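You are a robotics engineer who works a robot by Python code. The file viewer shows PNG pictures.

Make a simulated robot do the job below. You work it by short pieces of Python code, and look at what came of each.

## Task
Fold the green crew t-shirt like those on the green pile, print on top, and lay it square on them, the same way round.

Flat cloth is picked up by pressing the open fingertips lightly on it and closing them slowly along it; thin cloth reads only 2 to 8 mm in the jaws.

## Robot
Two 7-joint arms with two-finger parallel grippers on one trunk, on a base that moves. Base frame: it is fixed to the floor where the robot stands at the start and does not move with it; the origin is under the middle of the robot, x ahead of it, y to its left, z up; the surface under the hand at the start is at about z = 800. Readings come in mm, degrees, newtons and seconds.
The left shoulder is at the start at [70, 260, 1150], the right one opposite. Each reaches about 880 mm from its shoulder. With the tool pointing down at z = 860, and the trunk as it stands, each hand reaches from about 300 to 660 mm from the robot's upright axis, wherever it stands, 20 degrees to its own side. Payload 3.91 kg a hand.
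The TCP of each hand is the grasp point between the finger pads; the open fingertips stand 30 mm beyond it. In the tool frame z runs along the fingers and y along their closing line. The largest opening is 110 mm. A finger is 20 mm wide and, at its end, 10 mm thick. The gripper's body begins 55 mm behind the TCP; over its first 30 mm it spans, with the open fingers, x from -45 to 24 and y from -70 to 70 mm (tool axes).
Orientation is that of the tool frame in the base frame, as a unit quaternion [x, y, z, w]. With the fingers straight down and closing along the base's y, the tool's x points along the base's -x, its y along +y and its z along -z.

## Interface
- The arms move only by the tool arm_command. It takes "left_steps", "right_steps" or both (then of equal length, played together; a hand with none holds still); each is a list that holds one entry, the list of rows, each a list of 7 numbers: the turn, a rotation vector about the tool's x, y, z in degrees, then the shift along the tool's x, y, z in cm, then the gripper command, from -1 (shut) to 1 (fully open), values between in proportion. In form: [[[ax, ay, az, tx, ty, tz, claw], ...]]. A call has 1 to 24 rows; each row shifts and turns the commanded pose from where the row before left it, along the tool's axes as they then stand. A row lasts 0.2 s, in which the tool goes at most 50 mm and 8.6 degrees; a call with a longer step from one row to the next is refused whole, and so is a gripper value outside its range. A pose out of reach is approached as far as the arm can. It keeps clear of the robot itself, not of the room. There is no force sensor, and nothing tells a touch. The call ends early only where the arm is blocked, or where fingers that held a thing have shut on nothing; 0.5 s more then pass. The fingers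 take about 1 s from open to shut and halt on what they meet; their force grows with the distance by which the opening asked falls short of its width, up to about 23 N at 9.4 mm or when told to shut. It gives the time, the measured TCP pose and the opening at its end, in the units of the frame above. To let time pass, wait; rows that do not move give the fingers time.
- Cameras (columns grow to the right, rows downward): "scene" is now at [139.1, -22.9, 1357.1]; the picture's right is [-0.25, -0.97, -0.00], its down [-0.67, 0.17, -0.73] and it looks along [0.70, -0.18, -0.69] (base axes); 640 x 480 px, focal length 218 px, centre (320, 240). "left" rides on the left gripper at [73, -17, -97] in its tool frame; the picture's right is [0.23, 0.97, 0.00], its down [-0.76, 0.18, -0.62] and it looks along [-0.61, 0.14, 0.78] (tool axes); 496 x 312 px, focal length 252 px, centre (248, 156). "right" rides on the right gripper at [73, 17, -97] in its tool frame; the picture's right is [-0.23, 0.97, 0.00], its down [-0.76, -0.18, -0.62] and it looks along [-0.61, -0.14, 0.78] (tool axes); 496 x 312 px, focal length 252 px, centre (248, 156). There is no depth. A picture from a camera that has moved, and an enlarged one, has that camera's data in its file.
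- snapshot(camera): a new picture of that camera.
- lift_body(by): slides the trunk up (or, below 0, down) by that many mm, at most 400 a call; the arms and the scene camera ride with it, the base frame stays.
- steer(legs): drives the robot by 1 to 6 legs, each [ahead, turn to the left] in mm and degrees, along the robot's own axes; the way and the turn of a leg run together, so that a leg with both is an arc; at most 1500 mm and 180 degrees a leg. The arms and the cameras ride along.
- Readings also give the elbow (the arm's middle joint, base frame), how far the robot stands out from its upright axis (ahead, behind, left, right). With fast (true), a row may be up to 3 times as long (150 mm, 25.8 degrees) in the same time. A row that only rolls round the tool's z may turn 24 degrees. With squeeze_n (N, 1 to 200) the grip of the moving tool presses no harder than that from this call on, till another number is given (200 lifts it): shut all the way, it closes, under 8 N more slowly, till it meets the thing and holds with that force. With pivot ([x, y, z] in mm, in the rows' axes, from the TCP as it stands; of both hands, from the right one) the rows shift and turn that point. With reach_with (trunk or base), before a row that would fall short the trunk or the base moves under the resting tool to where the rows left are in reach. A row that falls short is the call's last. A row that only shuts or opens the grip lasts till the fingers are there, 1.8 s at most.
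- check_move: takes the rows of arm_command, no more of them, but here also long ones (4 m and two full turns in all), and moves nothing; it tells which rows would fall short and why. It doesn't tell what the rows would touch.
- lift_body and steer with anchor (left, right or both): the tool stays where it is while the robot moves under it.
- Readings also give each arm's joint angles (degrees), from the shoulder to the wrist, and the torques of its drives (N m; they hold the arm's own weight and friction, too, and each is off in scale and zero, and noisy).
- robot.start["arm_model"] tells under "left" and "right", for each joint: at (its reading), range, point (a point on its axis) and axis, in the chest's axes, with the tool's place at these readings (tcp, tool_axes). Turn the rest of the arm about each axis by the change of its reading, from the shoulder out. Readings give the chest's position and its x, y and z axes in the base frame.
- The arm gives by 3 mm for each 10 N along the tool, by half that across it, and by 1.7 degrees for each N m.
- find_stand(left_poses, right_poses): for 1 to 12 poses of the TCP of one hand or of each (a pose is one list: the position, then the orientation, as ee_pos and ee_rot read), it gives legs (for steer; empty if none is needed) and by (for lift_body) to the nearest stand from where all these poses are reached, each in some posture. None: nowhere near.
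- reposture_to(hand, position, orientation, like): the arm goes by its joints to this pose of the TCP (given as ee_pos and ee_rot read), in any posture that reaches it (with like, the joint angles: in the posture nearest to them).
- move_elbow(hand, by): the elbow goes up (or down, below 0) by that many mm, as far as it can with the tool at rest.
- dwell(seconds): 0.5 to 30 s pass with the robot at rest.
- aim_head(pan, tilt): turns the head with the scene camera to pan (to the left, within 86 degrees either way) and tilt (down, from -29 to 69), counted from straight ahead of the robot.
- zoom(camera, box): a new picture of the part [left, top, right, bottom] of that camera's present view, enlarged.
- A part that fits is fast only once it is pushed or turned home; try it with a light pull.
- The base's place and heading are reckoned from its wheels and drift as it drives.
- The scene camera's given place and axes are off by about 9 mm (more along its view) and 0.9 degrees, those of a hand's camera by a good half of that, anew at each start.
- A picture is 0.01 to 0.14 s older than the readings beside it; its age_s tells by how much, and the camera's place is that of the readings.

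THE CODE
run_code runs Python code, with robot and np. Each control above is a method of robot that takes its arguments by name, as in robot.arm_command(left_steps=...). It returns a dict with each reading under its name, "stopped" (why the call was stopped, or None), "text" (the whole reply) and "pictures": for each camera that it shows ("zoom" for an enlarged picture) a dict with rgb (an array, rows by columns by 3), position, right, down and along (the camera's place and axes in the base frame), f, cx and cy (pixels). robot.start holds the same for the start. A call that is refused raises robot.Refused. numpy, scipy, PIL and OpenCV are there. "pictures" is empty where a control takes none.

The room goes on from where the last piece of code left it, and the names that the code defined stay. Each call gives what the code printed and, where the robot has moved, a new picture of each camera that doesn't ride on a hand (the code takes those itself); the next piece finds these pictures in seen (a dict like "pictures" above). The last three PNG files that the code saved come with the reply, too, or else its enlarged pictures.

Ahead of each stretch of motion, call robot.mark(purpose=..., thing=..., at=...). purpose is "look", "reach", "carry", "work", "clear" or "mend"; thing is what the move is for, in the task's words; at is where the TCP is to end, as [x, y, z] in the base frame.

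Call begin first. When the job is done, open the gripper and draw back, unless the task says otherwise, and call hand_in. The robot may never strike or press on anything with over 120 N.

Request:
begin()

```text
The code runs in /workdir/runs/start0.
time: 0.0
left_ee_pos: [374.7, 97.3, 1130.8]
left_ee_rot: [-0.001, 1.0, 0.0, -0.001]
left_finger_gap: 110.0
left_joint angles: [137.4, 17.5, -98.0, 121.9, -69.3, 41.5, -160.9]
left_joint torques: [14.85, 1.67, 6.54, -5.75, 0.25, 0.04, -0.25]
left_elbow: [324.0, 345.0, 1420.0]
right_ee_pos: [446.0, -353.3, 1113.0]
right_ee_rot: [0.001, 1.0, 0.0, 0.0]
right_finger_gap: 110.0
right_joint angles: [-31.4, 138.0, 47.1, 113.9, -75.6, 37.3, 150.6]
right_joint torques: [21.48, 6.27, 6.28, -2.8, -0.09, -0.17, -0.04]
right_elbow: [243.0, -496.0, 1392.0]
trunk travel left (down, up): [-660.0, 280.0]
robot x, y, heading: [-1.3, -2.6, -0.0]
stands out: [500.0, 280.0, 410.0, 580.0]
chest position: [0.2, -0.1, 1150.3]
chest axes: [[1.0, 0.0, -0.0001], [0.0, 1.0, 0.0001], [0.0001, -0.0001, 1.0]]
head pan, tilt: [-14.3, 43.5]
at 0 s; pictures: scene
```

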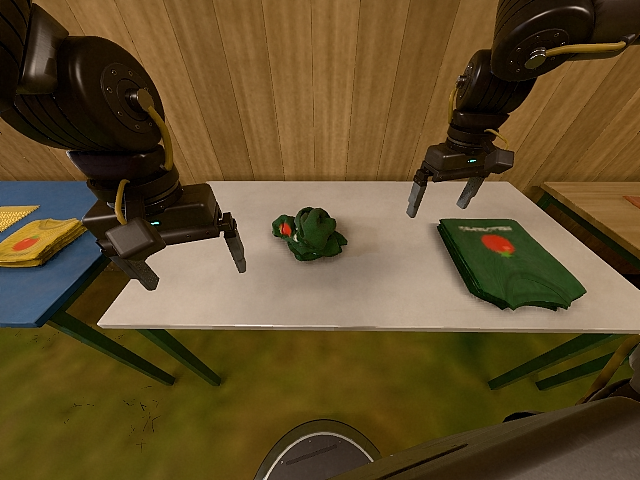

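```python
from PIL import Image
print(robot.start.keys())
p=robot.start['pictures']['scene']
print({k:v for k,v in p.items() if k!='rgb'})
z1=robot.zoom(camera='scene',box=[255,185,375,275])
z2=robot.zoom(camera='scene',box=[425,195,600,326])
print(z1['text'])
print({k:v for k,v in z1['pictures']['zoom'].items() if k!='rgb'}, z1['pictures']['zoom']['rgb'].shape)
print(robot.start['arm_model'])
print([m for m in dir(robot) if not m.startswith('_')])
```

```text
dict_keys(['stopped', 'text', 'time', 'left_ee_pos', 'left_ee_rot', 'left_finger_gap', 'left_joint angles', 'left_joint torques', 'left_elbow', 'right_ee_pos', 'right_ee_rot', 'right_finger_gap', 'right_joint angles', 'right_joint torques', 'right_elbow', 'trunk travel left (down, up)', 'robot x, y, heading', 'stands out', 'chest position', 'chest axes', 'head pan, tilt', 'pictures', 'arm_model'])
{'position': array([ 139.1,  -22.9, 1357.1]), 'right': array([-2.476e-01, -9.689e-01, -1.000e-04]), 'down': array([-0.6672,  0.1706, -0.7251]), 'along': array([ 0.7025, -0.1795, -0.6886]), 'f': 217.8, 'cx': 320.0, 'cy': 240.0, 'age_s': 0.118}
5.33 times; it has an f, cx and cy of its own
{'position': array([ 139.1,  -22.9, 1357.1]), 'right': array([-2.476e-01, -9.689e-01, -1.000e-04]), 'down': array([-0.6672,  0.1706, -0.7251]), 'along': array([ 0.7025, -0.1795, -0.6886]), 'f': 1161.4, 'cx': 346.7, 'cy': 293.3, 'age_s': 0.118} (480, 640, 3)
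{'left': {'at': [137.4, 17.53, -97.95, 121.93, -69.29, 41.54, -160.86], 'range': [[-66.0, 170.0], [-23.0, 147.0], [-147.0, 147.0], [2.0, 144.0], [-84.0, 84.0], [-115.0, 115.0], [-172.0, 172.0]], 'point': [[69.8, 187.9, 0.1], [69.8, 260.3, 0.1], [143.1, 294.5, 79.8], [323.4, 345.0, 269.6], [326.0, 114.4, 228.8], [374.5, 97.6, 170.7], [374.5, 97.6, 115.7]], 'axis': [[0.0, -1.0, 0.0001], [-0.7362, 0.0001, 0.6767], [-0.6453, -0.3012, -0.702], [0.701, 0.1318, -0.7009], [-0.7083, 0.2438, -0.6625], [0.3261, 0.9453, -0.0007], [0.0011, 0.0004, 1.0]], 'slides': [False, False, False, False, False, False, False], 'tcp': [374.3, 97.6, -19.3], 'tool_axes': [[-1.0, -0.0018, 0.0011], [-0.0018, 1.0, -0.0004], [-0.0011, -0.0004, -1.0]]}, 'right': {'at': [-31.44, 138.02, 47.13, 113.91, -75.56, 37.27, 150.62], 'range': [[-66.0, 170.0], [-23.0, 147.0], [-147.0, 147.0], [2.0, 144.0], [-84.0, 84.0], [-115.0, 115.0], [-172.0, 172.0]], 'point': [[69.8, -187.7, 0.1], [69.8, -260.0, 0.1], [113.8, -336.0, 72.1], [242.5, -496.2, 242.1], [404.9, -329.8, 214.7], [445.8, -352.9, 153.0], [445.8, -353.0, 98.0]], 'axis': [[0.0, -1.0, 0.0001], [-0.8532, 0.0001, 0.5215], [0.3877, -0.6688, 0.6344], [-0.388, 0.5059, 0.7704], [0.6933, -0.3906, 0.6056], [0.4914, 0.8709, -0.0008], [-0.0004, -0.0007, -1.0]], 'slides': [False, False, False, False, False, False, False], 'tcp': [445.7, -353.1, -37.0], 'tool_axes': [[-1.0, 0.001, 0.0004], [0.001, 1.0, -0.0007], [-0.0004, -0.0007, -1.0]]}}
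['Refused', 'start']
at 0 s; pictures: 002_zoom.png, 003_zoom.png
```

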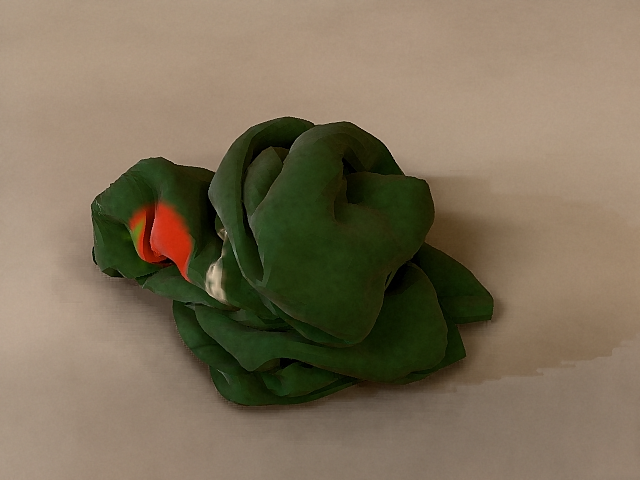

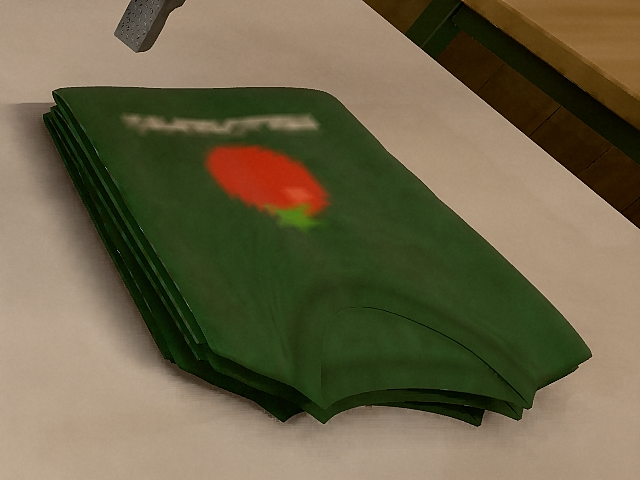

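```python
import cv2
from scipy.spatial.transform import Rotation as R
def ray(p,u,v):
    d=np.array(p['along'])+np.array(p['right'])*(u-p['cx'])/p['f']+np.array(p['down'])*(v-p['cy'])/p['f']
    return np.array(p['position'],float),d/np.linalg.norm(d)
def onz(p,u,v,z=800):
    o,d=ray(p,u,v); return o+d*(z-o[2])/d[2]
def proj(p,X):
    X=np.asarray(X,float)-np.array(p['position'])
    a=X@np.array(p['along'])
    return np.stack([p['cx']+p['f']*(X@np.array(p['right']))/a,p['cy']+p['f']*(X@np.array(p['down']))/a],-1)
def topview(p,x0=200,x1=1000,y0=-900,y1=500,z=800,s=1.0,grid=100):
    # picture: up = +x, left = +y
    ys=np.arange(y1,y0,-1/s); xs=np.arange(x1,x0,-1/s)
    Y,X=np.meshgrid(ys,xs)
    P=np.stack([X,Y,np.full_like(X,z)],-1)
    uv=proj(p,P).astype(np.float32)
    im=cv2.remap(np.ascontiguousarray(p['rgb']),uv[...,0],uv[...,1],cv2.INTER_CUBIC)
    if grid:
        ov=im.copy()
        for x in range(int(np.ceil(x0/grid)*grid),x1+1,grid):
            r=int((x1-x)*s); cv2.line(ov,(0,r),(im.shape[1],r),(0,255,255),1)
        for y in range(int(np.ceil(y0/grid)*grid),y1+1,grid):
            c=int((y1-y)*s); cv2.line(ov,(c,0),(c,im.shape[0]),(0,255,255),1)
        im=cv2.addWeighted(ov,0.25,im,0.75,0)
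        for x in range(int(np.ceil(x0/grid)*grid),x1+1,grid):
            r=int((x1-x)*s); cv2.putText(im,str(x),(2,r-2),0,0.4,(255,255,255),1)
        for y in range(int(np.ceil(y0/grid)*grid),y1+1,grid):
            c=int((y1-y)*s); cv2.putText(im,str(y),(c+2,12),0,0.4,(255,255,255),1)
    return im
def save(im,n): Image.fromarray(im).save(n)
s0=robot.snapshot(camera='scene')['pictures']['scene']
save(topview(s0,100,1100,-1100,600,s=0.7),'top.png')
for uv in [(97,325),(640,333),(508,181),(205,181)]: print(onz(s0,*uv))
l0=robot.snapshot(camera='left')['pictures']['left'];r0=robot.snapshot(camera='right')['pictures']['right']
save(cv2.resize(l0['rgb'],None,fx=2,fy=2,interpolation=cv2.INTER_CUBIC),'l.png');save(cv2.resize(r0['rgb'],None,fx=2,fy=2,interpolation=cv2.INTER_CUBIC),'r.png')
```

```text
[538.0101704  481.23128393 800.        ]
[ 169.13461218 -876.77186232  800.        ]
[  896.79822976 -1224.82963959   800.        ]
[1286.94876374  300.71637223  800.        ]
at 0 s; pictures: top.png, l.png, r.png
```

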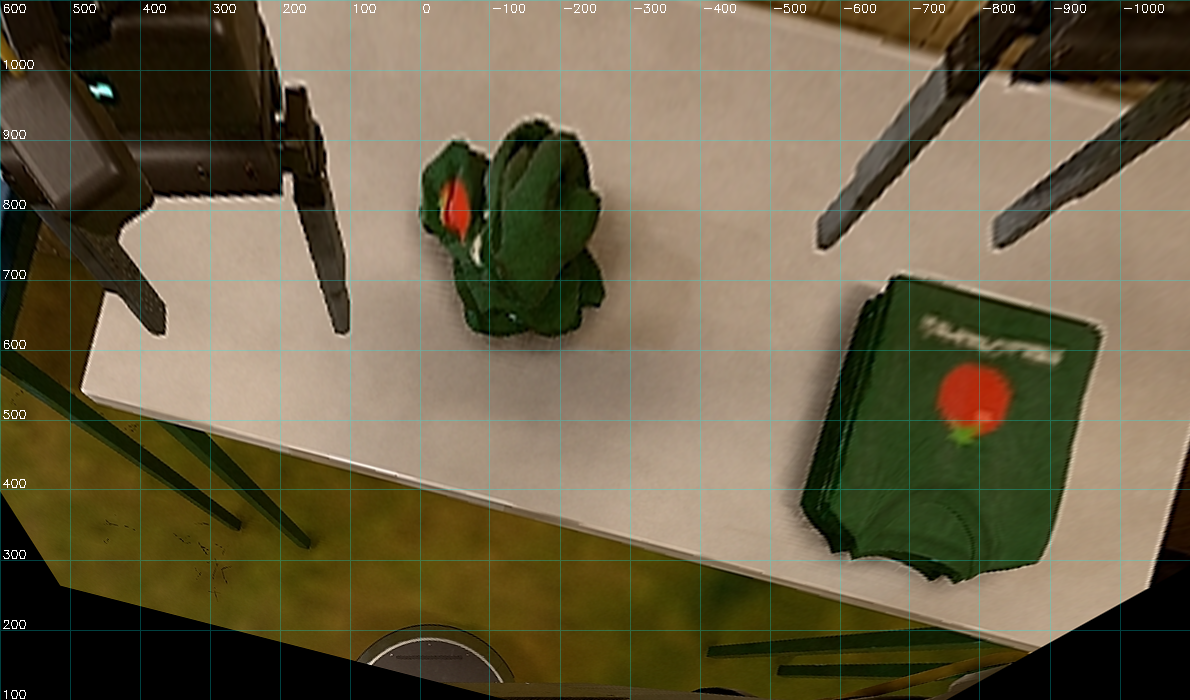

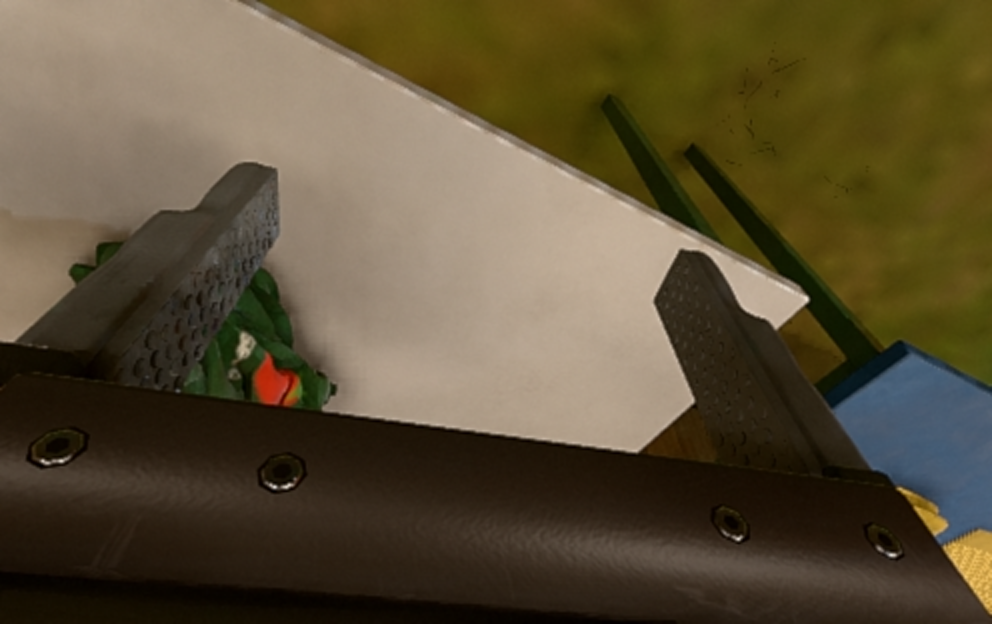

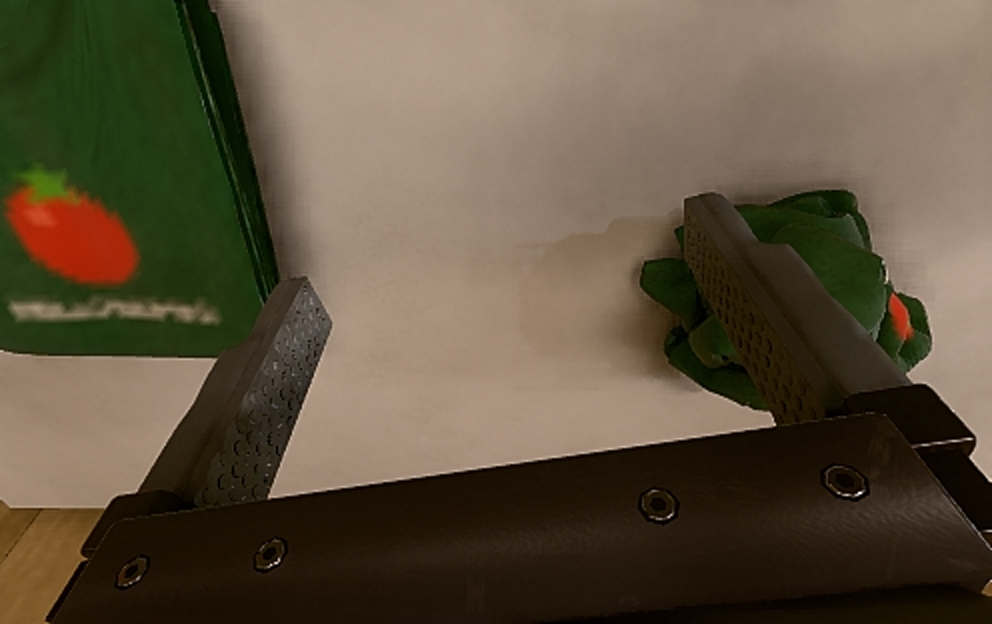

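```python
import time
def Z(cam,box): return robot.zoom(camera=cam,box=box)['pictures']['zoom']
def bright(im,g=0.6): return (255*(im/255.)**g).astype(np.uint8)
za=Z('scene',[430,210,510,270]); zb=Z('scene',[455,255,535,315]); zc=Z('scene',[510,255,590,315])
zd=Z('right',[50,0,170,90]); ze=Z('right',[60,90,180,180])
save(np.vstack([np.hstack([bright(za['rgb']),bright(zb['rgb'])])]),'a.png')
save(bright(zc['rgb']),'b.png')
save(np.hstack([bright(zd['rgb']),bright(ze['rgb'])]),'c.png')
```

```text
at 0 s; pictures: a.png, b.png, c.png
```

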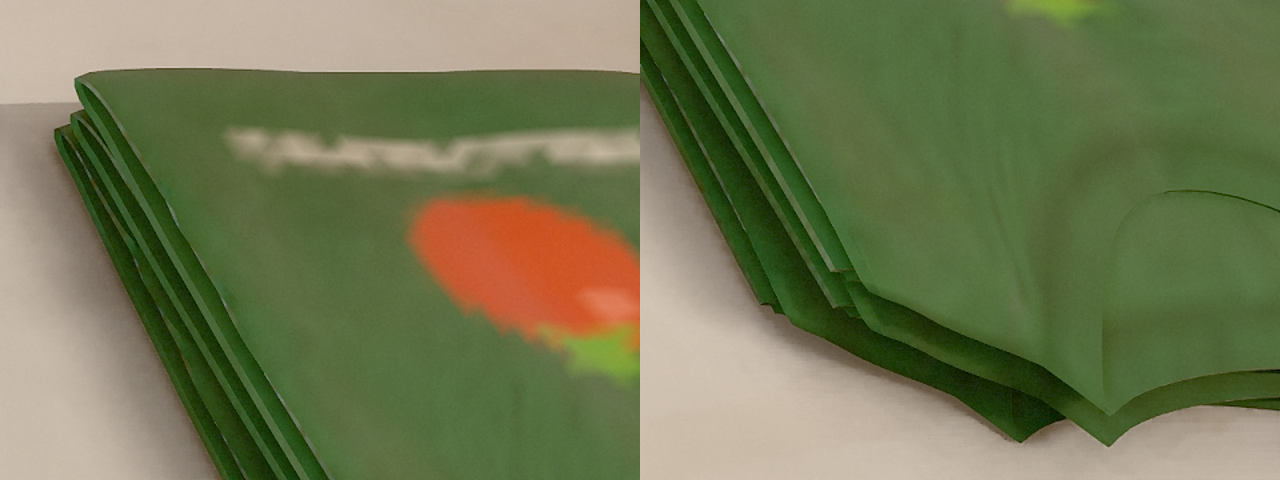

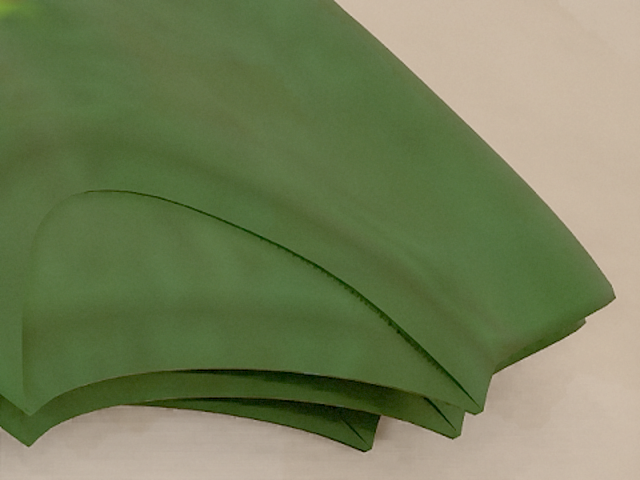

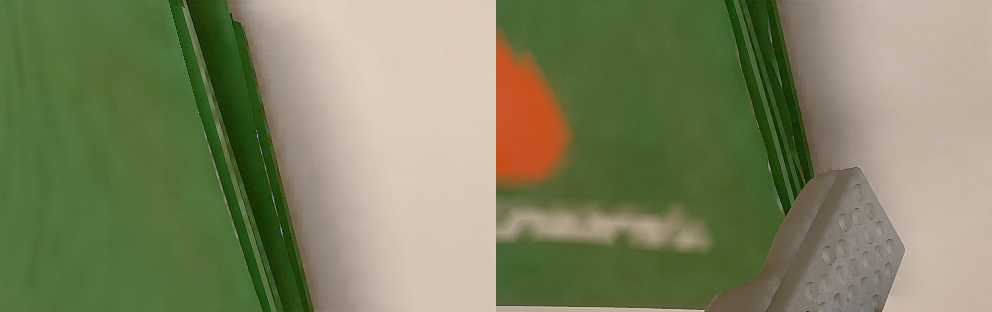

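```python
def tri(*obs):
    A=np.zeros((3,3));b=np.zeros(3);rs=[]
    for p,u,v in obs:
        o,d=ray(p,u,v);M=np.eye(3)-np.outer(d,d);A+=M;b+=M@o;rs.append((o,M))
    X=np.linalg.solve(A,b)
    return X.round(1),[round(float(np.linalg.norm(M@(X-o))),1) for o,M in rs]
print('table corner',tri((s0,97,325),(l0,809/2,297/2)))
def redc(p,box):
    im=p['rgb'].astype(int);m=(im[...,0]>im[...,1]*1.9)&(im[...,0]>120)
    mm=np.zeros_like(m);mm[box[1]:box[3],box[0]:box[2]]=1
    v,u=np.nonzero(m&mm);return u.mean()+.5,v.mean()+.5
print('tomato',tri((s0,*redc(s0,[470,225,530,265])),(r0,*redc(r0,[0,80,80,150]))))
zp=z2['pictures']['zoom']
for n,uv in dict(fl=(52,91),fr=(325,91),nl=(205,345),nr=(592,355),cl=(323,410),cr=(532,407)).items(): print(n,onz(zp,*uv,z=835).round())
print('heap', tri((s0,*redc(s0,[270,215,300,240])),(l0,*redc(l0,[110,165,160,205]))))
for h in ('left','right'):
    print(h, robot.start['arm_model'][h]['range'])
```

```text
table corner (array([538.6, 481. , 797.8]), [1.6, 1.6])
tomato (array([ 501.8, -733.8,  839.2]), [2.9, 2.9])
fl [ 668. -633.  835.]
fr [ 596. -912.  835.]
nl [ 365. -548.  835.]
nr [ 284. -826.  835.]
cl [ 298. -588.  835.]
cr [ 263. -736.  835.]
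heap (array([715.6, -52. , 872.4]), [2.9, 2.9])
left [[-66.0, 170.0], [-23.0, 147.0], [-147.0, 147.0], [2.0, 144.0], [-84.0, 84.0], [-115.0, 115.0], [-172.0, 172.0]]
right [[-66.0, 170.0], [-23.0, 147.0], [-147.0, 147.0], [2.0, 144.0], [-84.0, 84.0], [-115.0, 115.0], [-172.0, 172.0]]
at 0 s; pictures: none, as the robot has not moved
```

```python
robot.mark(purpose='reach',thing='green crew t-shirt',at=[730,-150,900])
r=robot.steer(legs=[[150,0],[30,-15.2]])
print(r['text'])
r=robot.aim_head(pan=0,tilt=50)
print(r['text'])
```

```text
time: 2.7
left_ee_pos: [567.4, -8.7, 1130.7]
left_ee_rot: [0.132, 0.991, 0.0, -0.001]
left_finger_gap: 110.0
left_joint angles: [137.4, 17.5, -97.9, 122.0, -69.3, 41.5, -160.8]
left_joint torques: [14.98, 1.76, 5.87, -4.85, 0.18, 0.05, -0.21]
left_elbow: [584.0, 244.0, 1420.0]
right_ee_pos: [518.0, -462.5, 1112.7]
right_ee_rot: [0.133, 0.991, 0.0, 0.0]
right_finger_gap: 110.0
right_joint angles: [-31.4, 138.0, 47.1, 113.8, -75.5, 37.3, 150.6]
right_joint torques: [21.3, 6.08, 6.19, -2.64, -0.03, -0.17, -0.03]
right_elbow: [284.0, -546.0, 1392.0]
trunk travel left (down, up): [-660.0, 280.0]
robot x, y, heading: [182.1, -3.4, -15.1]
stands out: [500.0, 280.0, 410.0, 580.0]
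chest position: [180.6, -4.2, 1150.3]
chest axes: [[0.9648, -0.263, -0.0001], [0.263, 0.9648, 0.0007], [-0.0001, -0.0007, 1.0]]
head pan, tilt: [-14.3, 43.5]
time: 3.9
left_ee_pos: [567.6, -8.3, 1130.6]
left_ee_rot: [0.132, 0.991, 0.0, -0.001]
left_finger_gap: 110.0
left_joint angles: [137.4, 17.5, -97.9, 122.0, -69.3, 41.5, -160.8]
left_joint torques: [15.04, 1.74, 5.66, -5.18, 0.21, 0.08, -0.27]
left_elbow: [584.0, 244.0, 1420.0]
right_ee_pos: [518.2, -462.0, 1112.8]
right_ee_rot: [0.133, 0.991, 0.0, -0.001]
right_finger_gap: 110.0
right_joint angles: [-31.4, 138.0, 47.1, 113.9, -75.5, 37.3, 150.6]
right_joint torques: [21.48, 6.29, 6.18, -2.8, -0.05, -0.17, -0.03]
right_elbow: [284.0, -546.0, 1392.0]
trunk travel left (down, up): [-660.0, 280.0]
robot x, y, heading: [182.1, -3.4, -15.2]
stands out: [500.0, 280.0, 410.0, 580.0]
chest position: [180.8, -3.7, 1150.3]
chest axes: [[0.9648, -0.2631, -0.0002], [0.2631, 0.9648, 0.0002], [0.0001, -0.0002, 1.0]]
head pan, tilt: [0.0, 50.0]
at 4 s; pictures: scene
```

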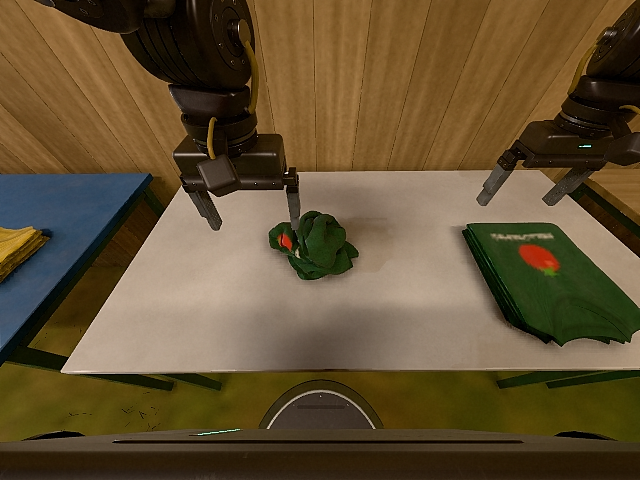

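```python
W0=np.array([181.,-3.5,0]); WR=R.from_euler('z',-15.2,degrees=True)
def toW(X): return WR.inv().apply(np.asarray(X,float)-W0)
def toB(X): return WR.apply(np.asarray(X,float))+W0
def picW(p):
    q=dict(p); q['position']=toW(p['position'])
    for k in ('right','down','along'): q[k]=WR.inv().apply(np.array(p[k],float))
    return q
def S(cam='scene'): return picW(robot.snapshot(camera=cam)['pictures'][cam])
def Z(cam,box): return picW(robot.zoom(camera=cam,box=[int(b) for b in box])['pictures']['zoom'])
s1=S()
for uv in [(61,371),(600,370),(540,170),(195,172)]: print(onz(s1,*uv,z=799).round())
za=Z('scene',[260,200,370,283])
l1=S('left');r1=S('right')
print(proj(l1,[570,10,850]),proj(r1,[570,10,850]))
save(cv2.resize(bright(za['rgb']),None,fx=1.6,fy=1.6,interpolation=cv2.INTER_CUBIC),'a.png')
save(np.hstack([bright(l1['rgb']),bright(r1['rgb'])]),'b.png')
```

```text
[222. 565. 799.]
[ 222. -613.  799.]
[1002. -990.  799.]
[990. 554. 799.]
[175.20828375 131.99247708] [521.528523    59.25219209]
at 4 s; pictures: a.png, b.png
```

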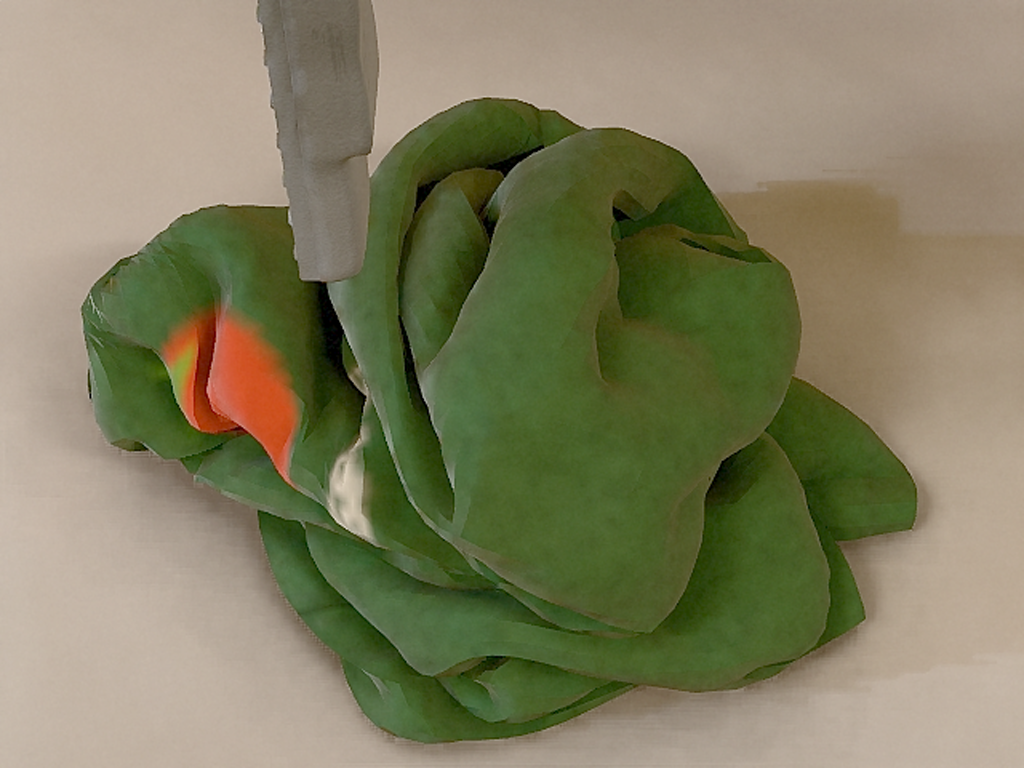

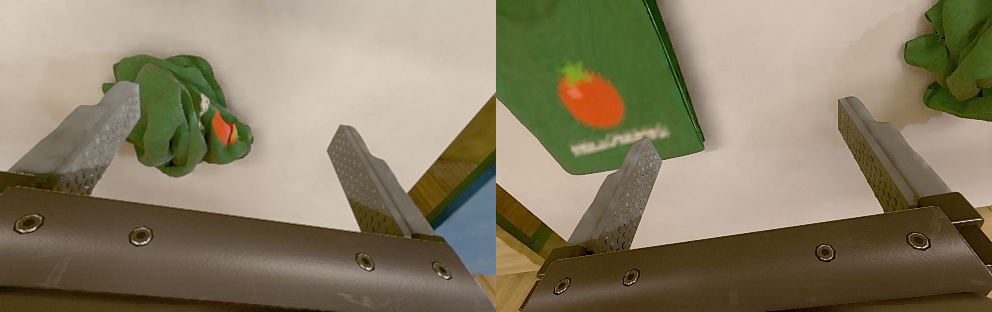

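```python
def big(p,s=1.6,rot=False,g=0.6):
    im=cv2.resize(bright(p['rgb'],g),None,fx=s,fy=s,interpolation=cv2.INTER_CUBIC)
    return im[::-1,::-1].copy() if rot else im
zb=Z('left',[80,45,290,180]); zc=Z('left',[185,95,280,175]); zd=Z('right',[380,0,496,125])
print(zb['rgb'].shape,zc['rgb'].shape,zd['rgb'].shape)
save(big(zb,2),'a.png');save(big(zc,2),'b.png');save(big(zd,2),'c.png')
```

```text
(312, 496, 3) (312, 496, 3) (312, 496, 3)
at 4 s; pictures: a.png, b.png, c.png
```

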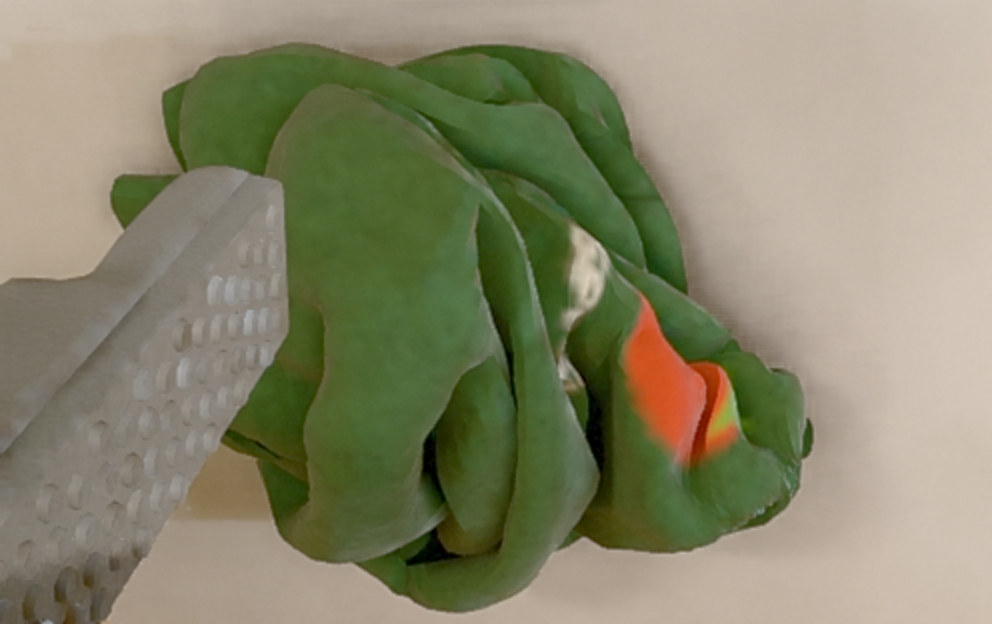

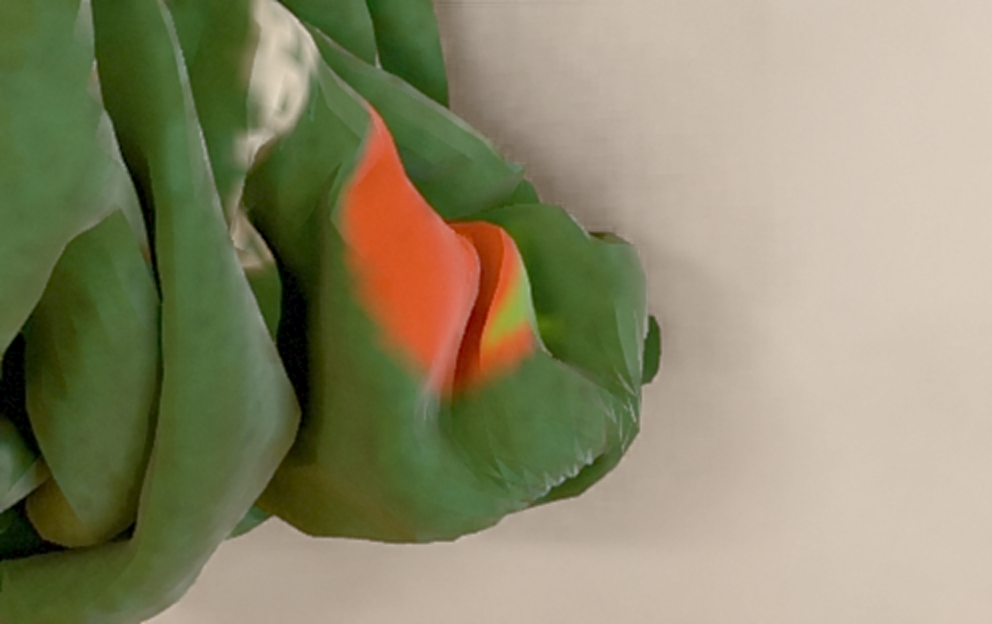

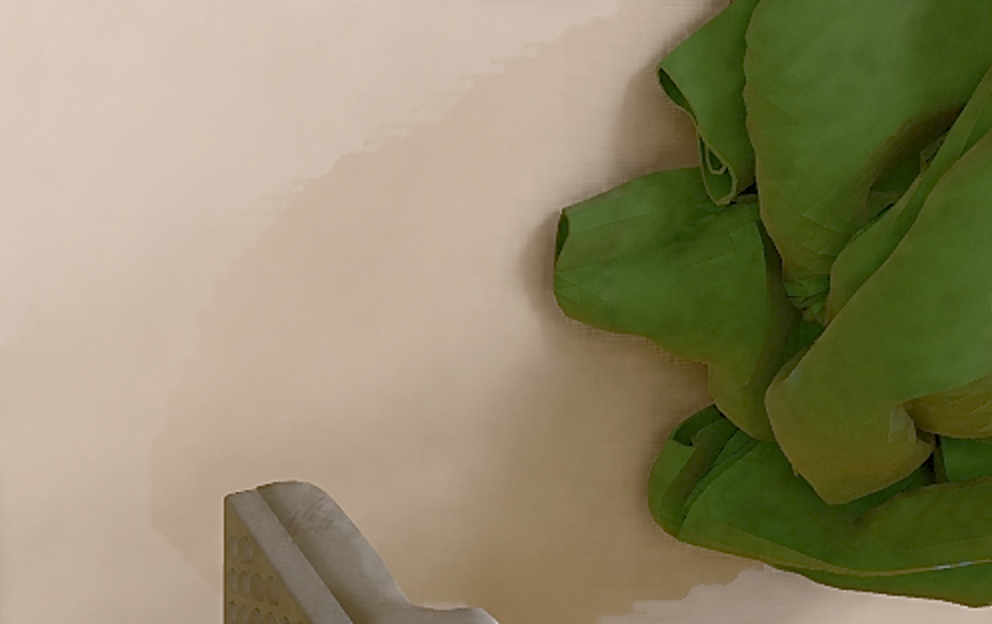

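```python
from scipy.optimize import least_squares
from scipy.spatial.transform import Slerp
AM=robot.start['arm_model']
def fk(h,q,full=False):
    m=AM[h];Rm=np.eye(3);t=np.zeros(3);pts=[]
    for i in range(7):
        a=np.array(m['axis'][i]);a=a/np.linalg.norm(a);p=np.array(m['point'][i])
        pts.append(Rm@p+t)
        Ri=R.from_rotvec(a*np.radians(q[i]-m['at'][i])).as_matrix()
        t=t+Rm@(p-Ri@p);Rm=Rm@Ri
    P=Rm@np.array(m['tcp'])+t;T=Rm@np.array(m['tool_axes']).T
    return (P,T,pts) if full else (P,T)
def ik(h,P,Rt,cz=1150,q0=None,n=6,marg=3):
    m=AM[h];rg=np.array(m['range']);lo=rg[:,0]+marg;hi=rg[:,1]-marg
    Pc=np.array(P,float)-[0,0,cz];T=Rt.as_matrix();best=None;rs=np.random.RandomState(0)
    for k in range(n):
        s=np.clip(q0,lo+.1,hi-.1) if (q0 is not None and k==0) else rs.uniform(lo,hi)
        def f(q):
            p,t=fk(h,q);return np.r_[p-Pc,300*R.from_matrix(t@T.T).as_rotvec(),0.01*(q-s)]
        o=least_squares(f,s,bounds=(lo,hi),max_nfev=60);e=np.linalg.norm(o.fun[:6])
        if best is None or e<best[0]: best=(round(e,1),o.x.round())
        if e<1:break
    return best
def ori(tilt=0,az=0,roll=0):
    # tool down, camera on far side; tilt = fingers lean toward azimuth az (W); roll about own z
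    base=R.from_matrix(np.array([[1,0,0],[0,-1,0],[0,0,-1.]]).T)
    return R.from_euler('z',az,degrees=True)*R.from_euler('y',-tilt,degrees=True)*base*R.from_euler('z',roll,degrees=True)
print(ori(30).as_matrix().round(2))
for cz in (1150,1050,950):
  for t in (0,20,35,45):
    best=None
    for x in range(600,950,20):
        e,q=ik('left',[x,130,828],ori(t),cz=cz,q0=best[1] if best else [60,30,0,60,0,0,0],n=2)
        if e<2: best=(x,q)
        elif best: break
    print(cz,t,best)
```

```text
[[ 0.87  0.    0.5 ]
 [ 0.   -1.    0.  ]
 [ 0.5   0.   -0.87]]
1150 0 (680, array([  89.,   -8., -127.,   25.,  -72.,   32.,  -51.]))
1150 20 (800, array([  73.,  -10.,   -8.,   10.,   -0.,  -64., -167.]))
1150 35 (820, array([  77.,   -5.,  -60.,   10.,  -39.,  -31., -104.]))
1150 45 (840, array([ 76.,  -1., -84.,  22., -34., -23., -82.]))
1050 0 (740, array([ 83., -14.,  -3.,  10.,  27., -93., 167.]))
1050 20 (800, array([  81.,   -6.,  -15.,   13.,  -33.,  -72., -136.]))
1050 35 (840, array([  80.,   -4.,  -33.,   17.,  -35.,  -53., -123.]))
1050 45 (860, array([  90.,   -8., -125.,   15.,  -40.,    7.,  -49.]))
950 0 (740, array([  91.,  -13.,   -5.,   10.,   25., -102.,  169.]))
950 20 (760, array([ 108.,   -7., -129.,   28.,  -67.,   32.,  -47.]))
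950 35 (840, array([  88.,   -4.,  -25.,   16.,  -39.,  -62., -126.]))
950 45 (880, array([  86.,   -7.,  -22.,   12.,  -15.,  -53., -147.]))
at 4 s; pictures: none, as the robot has not moved
```

```python
for a in [(912,528),(915,480),(795,378),(835,540),(863,620)]: print('scene',a,onz(za,a[0]/1.6,a[1]/1.6,z=812).round())
for a in [(563,210),(556,290),(710,365),(680,170),(658,68)]: print('right',a,onz(zd,a[0]/2,a[1]/2,z=812).round())
print(tri((za,912/1.6,528/1.6),(zd,563/2,210/2),(zb,118/2,178/2)))
print(tri((za,863/1.6,620/1.6),(zd,658/2,68/2),(zb,163/2,93/2)))
print(tri((za,645/1.6,632/1.6),(zb,330/2,86/2)))
last=r
def pose(h,r=None):
    r=r or last
    return toW(r[h+'_ee_pos']), WR.inv()*R.from_quat(r[h+'_ee_rot'])
CMD={h:list(pose(h))+[1.0] for h in ('left','right')}
def grip(mm): return float(np.clip(mm/55.-1,-1,1))
def rows_from(h,samples,start=None):
    P,Q,g=start or CMD[h];rows=[]
    for p,q,gg in samples:
        rv=(Q.inv()*q).as_rotvec(degrees=True);t=Q.inv().apply(np.asarray(p)-P)/10
        rows.append([*map(float,rv),*map(float,t),float(gg)]);P,Q=np.asarray(p,float),q
    return rows
from scipy.interpolate import PchipInterpolator
def plan(way,v=45,w=8.0,n=None,ease=True,start=None):
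    # way: {hand:[(pos,rot or None,grip or None),...]} same count for both; smooth path, shared timing
    K=len(next(iter(way.values())));D={};seg=np.zeros(K)
    for h,ws in way.items():
        P,Q,g=(start or CMD)[h];Ps=[np.array(P,float)];Qs=[Q];gs=[g]
        for p,q,gg in ws:
            Ps.append(Ps[-1] if p is None else np.array(p,float));Qs.append(Qs[-1] if q is None else q);gs.append(gs[-1] if gg is None else gg)
        D[h]=(np.array(Ps),R.concatenate(Qs),np.array(gs))
        for k in range(K):
            seg[k]=max(seg[k],np.linalg.norm(Ps[k+1]-Ps[k])/v,np.degrees((Qs[k].inv()*Qs[k+1]).magnitude())/w,0.3)
    T=np.r_[0,np.cumsum(seg)];tt=np.linspace(0,T[-1],600);F={}
    cost=np.zeros(599)
    for h,(Ps,Qs,gs) in D.items():
        d=np.gradient(Ps,T,axis=0)
        f=PchipInterpolator(T,Ps,axis=0) if K>1 else (lambda t,Ps=Ps:Ps[0]+np.outer(np.atleast_1d(t)/T[-1],Ps[1]-Ps[0]))
        sl=Slerp(T,Qs);F[h]=(f,sl,gs);qq=sl(tt)
        cost=np.maximum(cost,np.maximum(np.linalg.norm(np.diff(f(tt),axis=0),axis=1)/v,np.degrees((qq[:-1].inv()*qq[1:]).magnitude())/w))
    C=np.r_[0,np.cumsum(cost+1e-6)]
    N=n or max(1,int(np.ceil(C[-1]+(1.0 if ease and C[-1]>1.5 else 0))))
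    wts=np.ones(N)
    if ease and N>=3: wts[0]=wts[-1]=0.5
    ts=np.clip(np.interp(np.cumsum(wts)/wts.sum()*C[-1],C,tt),0,T[-1])
    return {h:[(np.array(f(np.array([t]))[0]),sl([t])[0],float(np.interp(t,T,gs))) for t in ts] for h,(f,sl,gs) in F.items()}
def show(r=None):
    r=r or last
    for h in ('left','right'):
        p,q=pose(h,r);print(h,p.round(1),'z',q.apply([0,0,1]).round(2),'y',q.apply([0,1,0]).round(2),'gap',r[h+'_finger_gap'],'err',(p-CMD[h][0]).round(1),round(np.degrees((q.inv()*CMD[h][1]).magnitude()),1),'q',np.round(r[h+'_joint angles']).astype(int).tolist())
    print('t',r['time'],'chest',toW(r['chest position']).round(),'stopped',r['stopped'])
def sync():
    for h in CMD: CMD[h][0],CMD[h][1]=pose(h)
def run(pl,**kw):
    global last
    N=len(next(iter(pl.values())));nch=int(np.ceil(N/24));sz=int(np.ceil(N/nch))
    for i in range(0,N,sz):
        a={h+'_steps':[rows_from(h,s[i:i+sz])] for h,s in pl.items()}
        last=robot.arm_command(**a,**kw)
        for h,s in pl.items(): CMD[h]=list(s[min(i+sz,N)-1])
        if last['stopped']:
            print('STOP',last['stopped']);show();sync();return False
    return True
def chk(pl,start=None):
    N=len(next(iter(pl.values())));idx=sorted(set(np.linspace(0,N-1,min(N,24)).round().astype(int)))
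    a={h+'_steps':[rows_from(h,[s[i] for i in idx])] for h,s in pl.items()}
    t=robot.check_move(**a)['text'];print(N,'rows:',t);return t
def mark(purpose,at,thing='green crew t-shirt'): robot.mark(purpose=purpose,thing=thing,at=[float(round(v)) for v in toB(at)])
show()
```

```text
scene (912, 528) [ 516. -116.  812.]
scene (915, 480) [ 535. -119.  812.]
scene (795, 378) [579. -83. 812.]
scene (835, 540) [511. -91. 812.]
scene (863, 620) [481. -97. 812.]
right (563, 210) [ 525. -125.  812.]
right (556, 290) [ 549. -123.  812.]
right (710, 365) [585. -72. 812.]
right (680, 170) [521. -94. 812.]
right (658, 68) [ 492. -105.  812.]
(array([ 526.1, -121.5,  805. ]), [5.3, 1.6, 4.3])
(array([ 490.5, -101.9,  804.9]), [5.6, 3.1, 4.1])
(array([449.1, -28.1, 860.8]), [4.0, 4.0])
left [ 374.3   96.7 1130.6] z [-0. -0. -1.] y [-0.  1. -0.] gap 110.0 err [0. 0. 0.] 0.0 q [137, 18, -98, 122, -69, 42, -161]
right [ 445.6 -354.  1112.8] z [-0. -0. -1.] y [ 0.  1. -0.] gap 110.0 err [0. 0. 0.] 0.0 q [-31, 138, 47, 114, -76, 37, 151]
t 3.9 chest [  -0.   -0. 1150.] stopped None
at 4 s; pictures: none, as the robot has not moved
```

```python
for roll in (0,180):
    Q=ori(20,90,roll)
    pl=plan({'right':[([542,-135,900],Q,grip(80)),([542,-108,828],Q,None),([530,-100,1100],ori(50,80,roll),None),([500,-50,1500],ori(85,60,roll),None)]})
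    chk(pl)
    for P,QQ,cz in (([542,-108,828],Q,1150),([500,-50,1780],ori(85,60,roll),1430)):
        print(roll,ik('right',P,QQ,cz=cz,q0=[40,40,0,90,0,0,0]))
```

```text
30 rows: right hand would fall short: row 3, 4, 5, 6, 7, 8, 9, 10, 11, 12, 13, 14, 15, 16, 17, 18, 19, 20, 21, 22, 23, 24 (row 3: joint 5, 7 at its end (1 is at the shoulder); short by 19.0 mm and 5.0 degrees; another posture of the arm reaches the last pose; with reach_with the robot looks for a place from which the rows are in reach)
0 (np.float64(0.0), array([  72.,   25.,  -73.,   89.,  -81.,   -6., -120.]))
0 (np.float64(0.0), array([118.,  28., -45.,  94., -63.,   1., -62.]))
30 rows: right hand would fall short: row 8, 9, 10, 11, 12, 13, 14 (row 8: joint 1, 2 at its end (1 is at the shoulder); short by 19.0 mm and 5.0 degrees; another posture of the arm reaches the last pose; with reach_with the robot looks for a place from which the rows are in reach)
180 (np.float64(0.0), array([ 72.,  25., -73.,  89., -81.,  -6.,  60.]))
180 (np.float64(0.0), array([112.,  20., -28.,  91., -78.,  -6., 112.]))
at 4 s; pictures: scene
```

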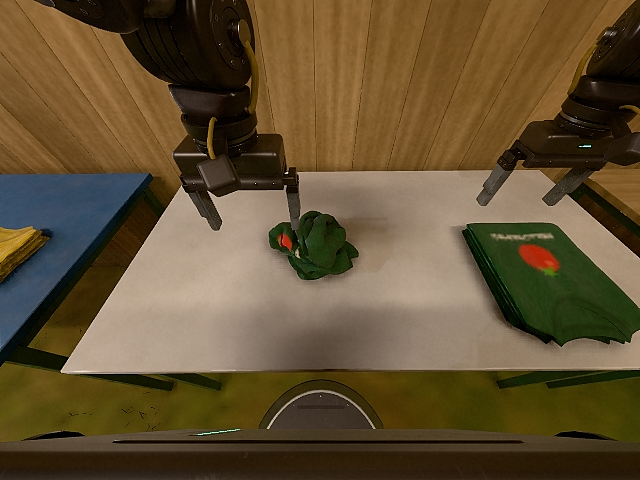

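```python
def sols(h,P,Q,cz=1150,n=25):
    out=[];rg=np.array(AM[h]['range']);rs=np.random.RandomState(1)
    for k in range(n):
        e,q=ik(h,P,Q,cz=cz,q0=rs.uniform(rg[:,0],rg[:,1]),n=1)
        if e<1.5:
            el=fk(h,q,True)[2][3]+[0,0,cz];out.append((round(el[2]),q.astype(int).tolist(),el.round().tolist(),int(np.minimum(q-rg[:,0],rg[:,1]-q).min())))
    out.sort()
    o2=[]
    for o in out:
        if not o2 or np.abs(np.array(o[1])-o2[-1][1]).max()>10:o2.append(o)
    for o in o2: print('  ',o[1:])
for nm,P,Q in (('down flipped',[500,-200,830],ori(0)),('down start-like',[500,-200,830],ori(0,0,180)),('pre r0',[542,-135,900],ori(20,90,0)),('pre r180',[542,-135,900],ori(20,90,180))):
    print(nm);sols('right',P,Q)
```

```text
down flipped
   ([88, 29, -99, 104, -81, -4, -15], [415.0, -417.0, 1133.0], 3)
   ([97, 27, -113, 105, -70, 1, -13], [419.0, -406.0, 1181.0], 14)
   ([104, 23, -127, 106, -57, 4, -9], [422.0, -385.0, 1219.0], 20)
   ([113, 15, -144, 108, -39, 8, -4], [420.0, -340.0, 1272.0], 3)
down start-like
   ([88, 29, -99, 103, -81, -4, 165], [415.0, -417.0, 1133.0], 3)
   ([101, 25, -121, 106, -62, 3, 169], [421.0, -396.0, 1202.0], 3)
pre r0
   ([83, 29, -78, 95, -81, 3, -114], [414.0, -417.0, 1114.0], 3)
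   ([106, 27, -118, 100, -48, 16, -104], [410.0, -407.0, 1233.0], 29)
pre r180
   ([83, 29, -78, 95, -81, 3, 66], [414.0, -417.0, 1114.0], 3)
   ([90, 30, -90, 97, -72, 8, 68], [413.0, -422.0, 1150.0], 12)
   ([118, 18, -144, 102, -21, 21, 86], [404.0, -359.0, 1300.0], 3)
at 4 s; pictures: none, as the robot has not moved
```

```python
def repost(h,P,Q,like):
    global last
    last=robot.reposture_to(hand=h,position=toB(P).tolist(),orientation=(WR*Q).as_quat().tolist(),like=[float(x) for x in like])
    CMD[h][0]=np.array(P,float);CMD[h][1]=Q;show()
mark('reach',[542,-108,828])
Qg=ori(30,90,0)
repost('right',[540,-175,945],Qg,[100,29,-105,100,-55,16,-104])
r2=S('right');save(big(r2,2),'a.png')
print(proj(r2,[[526,-121,805],[550,-122,805],[540,-100,812]])*2)
```

```text
left [ 374.3   97.  1130.5] z [-0. -0. -1.] y [-0.  1. -0.] gap 110.0 err [-0.1  0.3 -0.1] 0.0 q [137, 18, -98, 122, -69, 42, -161]
right [ 540.5 -175.2  945.1] z [-0.    0.5  -0.86] y [ 1.  0. -0.] gap 110.0 err [ 0.5 -0.2  0.1] 0.2 q [108, 39, -116, 103, -44, 23, -109]
t 9.7 chest [  -0.   -0. 1150.] stopped None
[[479.65229861 167.56237793]
 [526.6729313  159.19600161]
 [496.99841632 115.53154528]]
at 10 s; pictures: scene, a.png
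```

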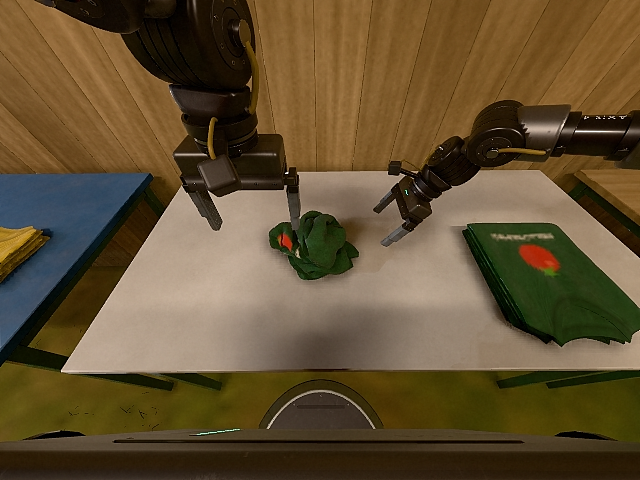

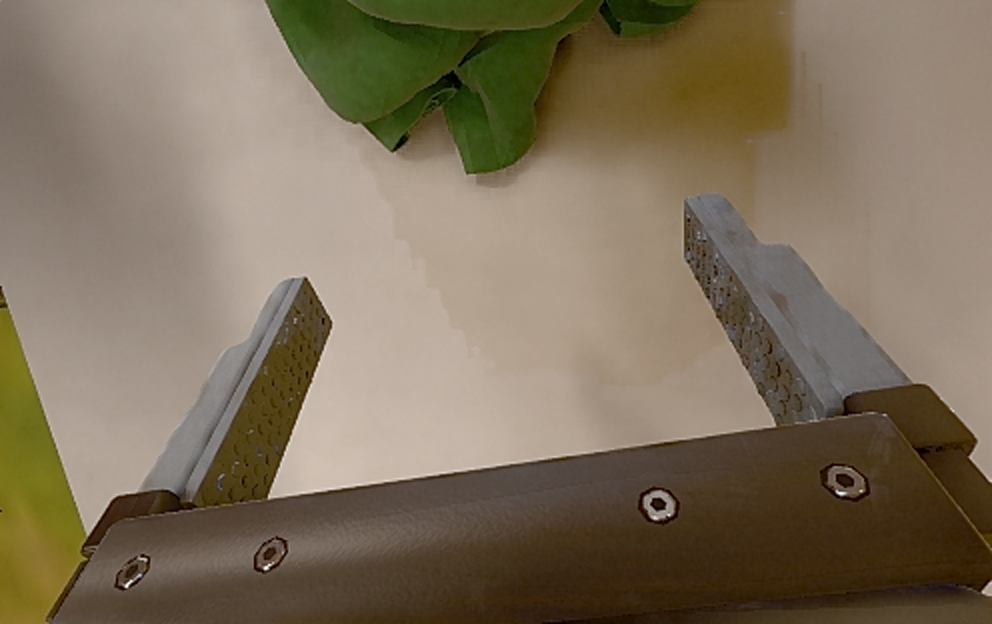

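```python
for a in [(468,173),(520,163),(536,125),(445,105),(555,45)]: print(a,onz(r2,a[0]/2,a[1]/2,z=808).round())
print(tri((r2,468/2,173/2),(zb,118/2,178/2),(zd,563/2,210/2)))
pl=plan({'right':[([541,-135,875],None,grip(66)),([541,-120,831],None,grip(66))]},v=35)
run(pl);show()
r3=S('right');save(big(r3,2),'a.png')
```

```text
(468, 173) [ 520. -123.  808.]
(520, 163) [ 547. -124.  808.]
(536, 125) [ 558. -108.  808.]
(445, 105) [515. -88. 808.]
(555, 45) [573. -74. 808.]
(array([ 523.5, -123.6,  812.8]), [2.7, 2.0, 2.2])
left [ 374.1   96.8 1130.7] z [-0. -0. -1.] y [-0.  1. -0.] gap 110.0 err [-0.2  0.   0.1] 0.0 q [137, 18, -98, 122, -69, 42, -161]
right [ 541.4 -120.1  830.7] z [ 0.    0.5  -0.87] y [1. 0. 0.] gap 65.5 err [ 0.4 -0.1 -0.3] 0.3 q [94, 30, -116, 97, -38, 12, -111]
t 11.2 chest [  -0.   -0. 1150.] stopped None
at 11 s; pictures: scene, a.png
```

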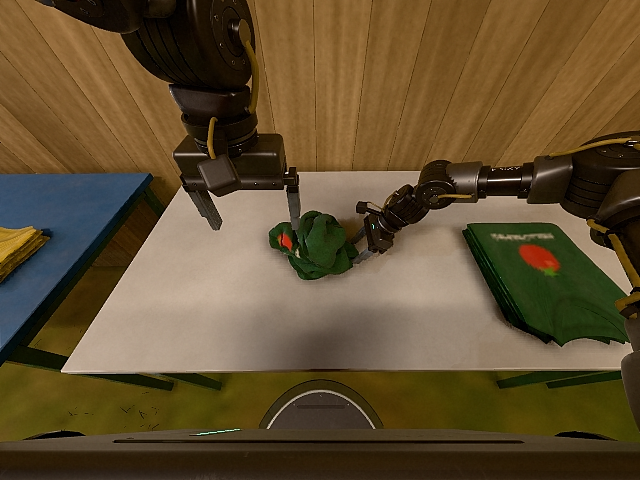

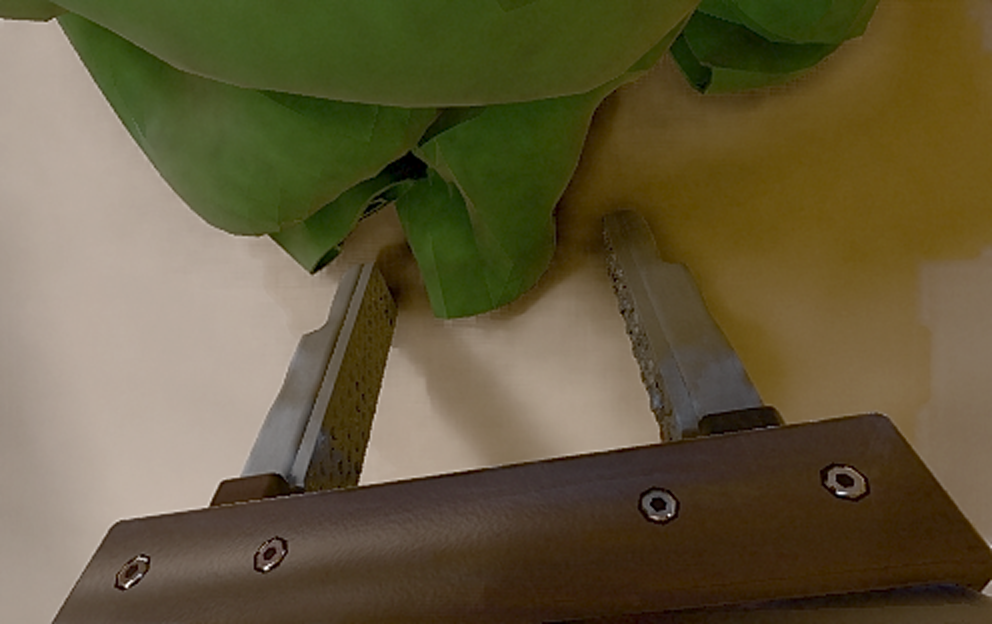

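```python
def gr(hs,g,n=1,**kw):
    run({h:[(CMD[h][0],CMD[h][1],g)]*n for h in hs},**kw)
mark('work',[541,-120,831])
gr(['right'],-1);show()
pl=plan({'right':[([545,-115,950],ori(35,88),None),([570,-70,1250],ori(60,70),None),([590,-40,1500],ori(80,55),None)]},v=45)
chk(pl)
r3=S('right');save(big(r3,2),'a.png')
```

```text
left [ 374.3   96.9 1130.6] z [-0. -0. -1.] y [-0.  1. -0.] gap 110.0 err [-0.1  0.2  0. ] 0.0 q [137, 18, -98, 122, -69, 42, -161]
right [ 541.6 -120.4  830.6] z [-0.    0.5  -0.87] y [ 1.  0. -0.] gap 4.6 err [ 0.6 -0.4 -0.4] 0.3 q [94, 30, -116, 97, -38, 13, -111]
t 12.9 chest [  -0.   -0. 1150.] stopped None
17 rows: every row is in reach
at 13 s; pictures: scene, a.png
```

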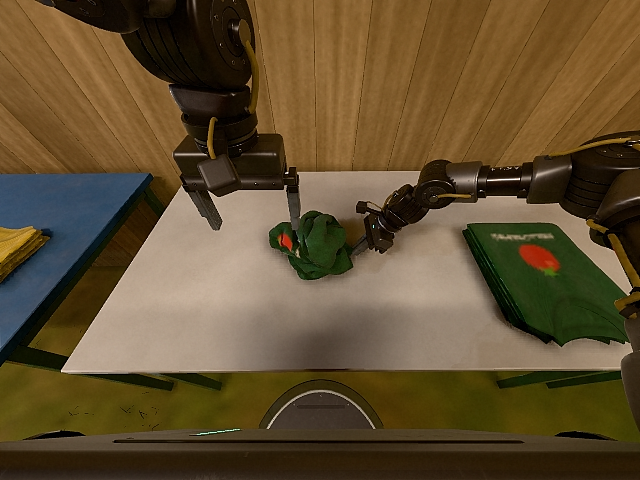

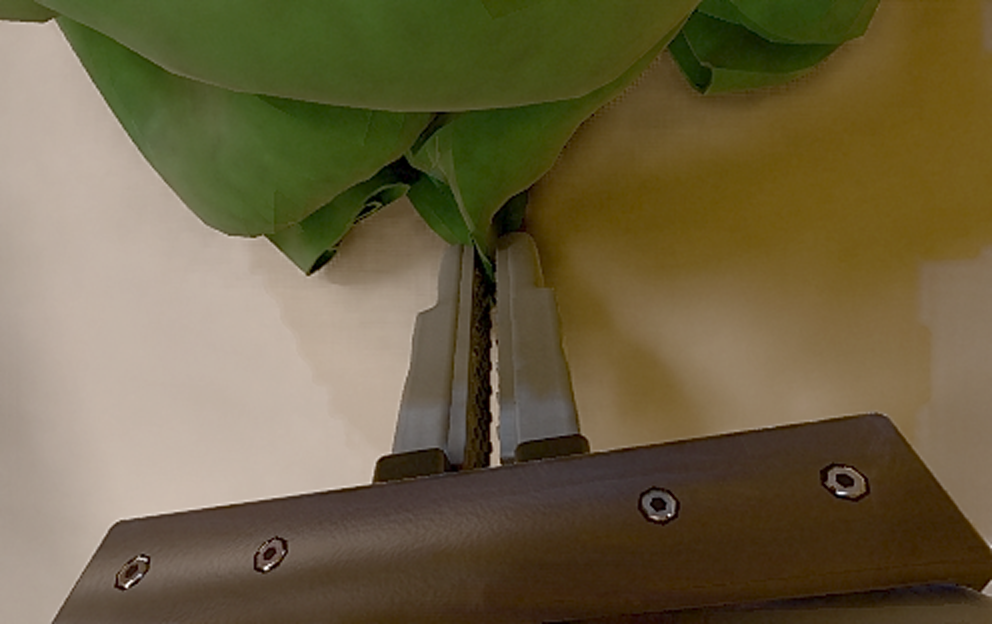

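```python
pl=plan({'right':[([545,-115,950],ori(35,88),None),([570,-70,1250],ori(60,70),None),([590,-40,1500],ori(80,55),None)],
         'left':[([385,170,1120],ori(0,140),None),([420,290,1050],ori(0,50),None),([450,330,980],ori(25,-30),None)]},v=45,w=13)
t=chk(pl)
if 'every row' in t:
    mark('work',[590,-40,1780])
    t0=time.time();run(pl,fast=True);show();print(time.time()-t0)
```

```text
18 rows: left hand would fall short: row 2, 3, 4, 5, 6, 7, 8, 9, 10, 11, 12, 13, 14, 15, 16 (row 2: joint 7 at its end (1 is at the shoulder); short by 10.0 mm and 5.0 degrees; another posture of the arm reaches the last pose; with reach_with the robot looks for a place from which the rows are in reach)
at 13 s; pictures: scene
```

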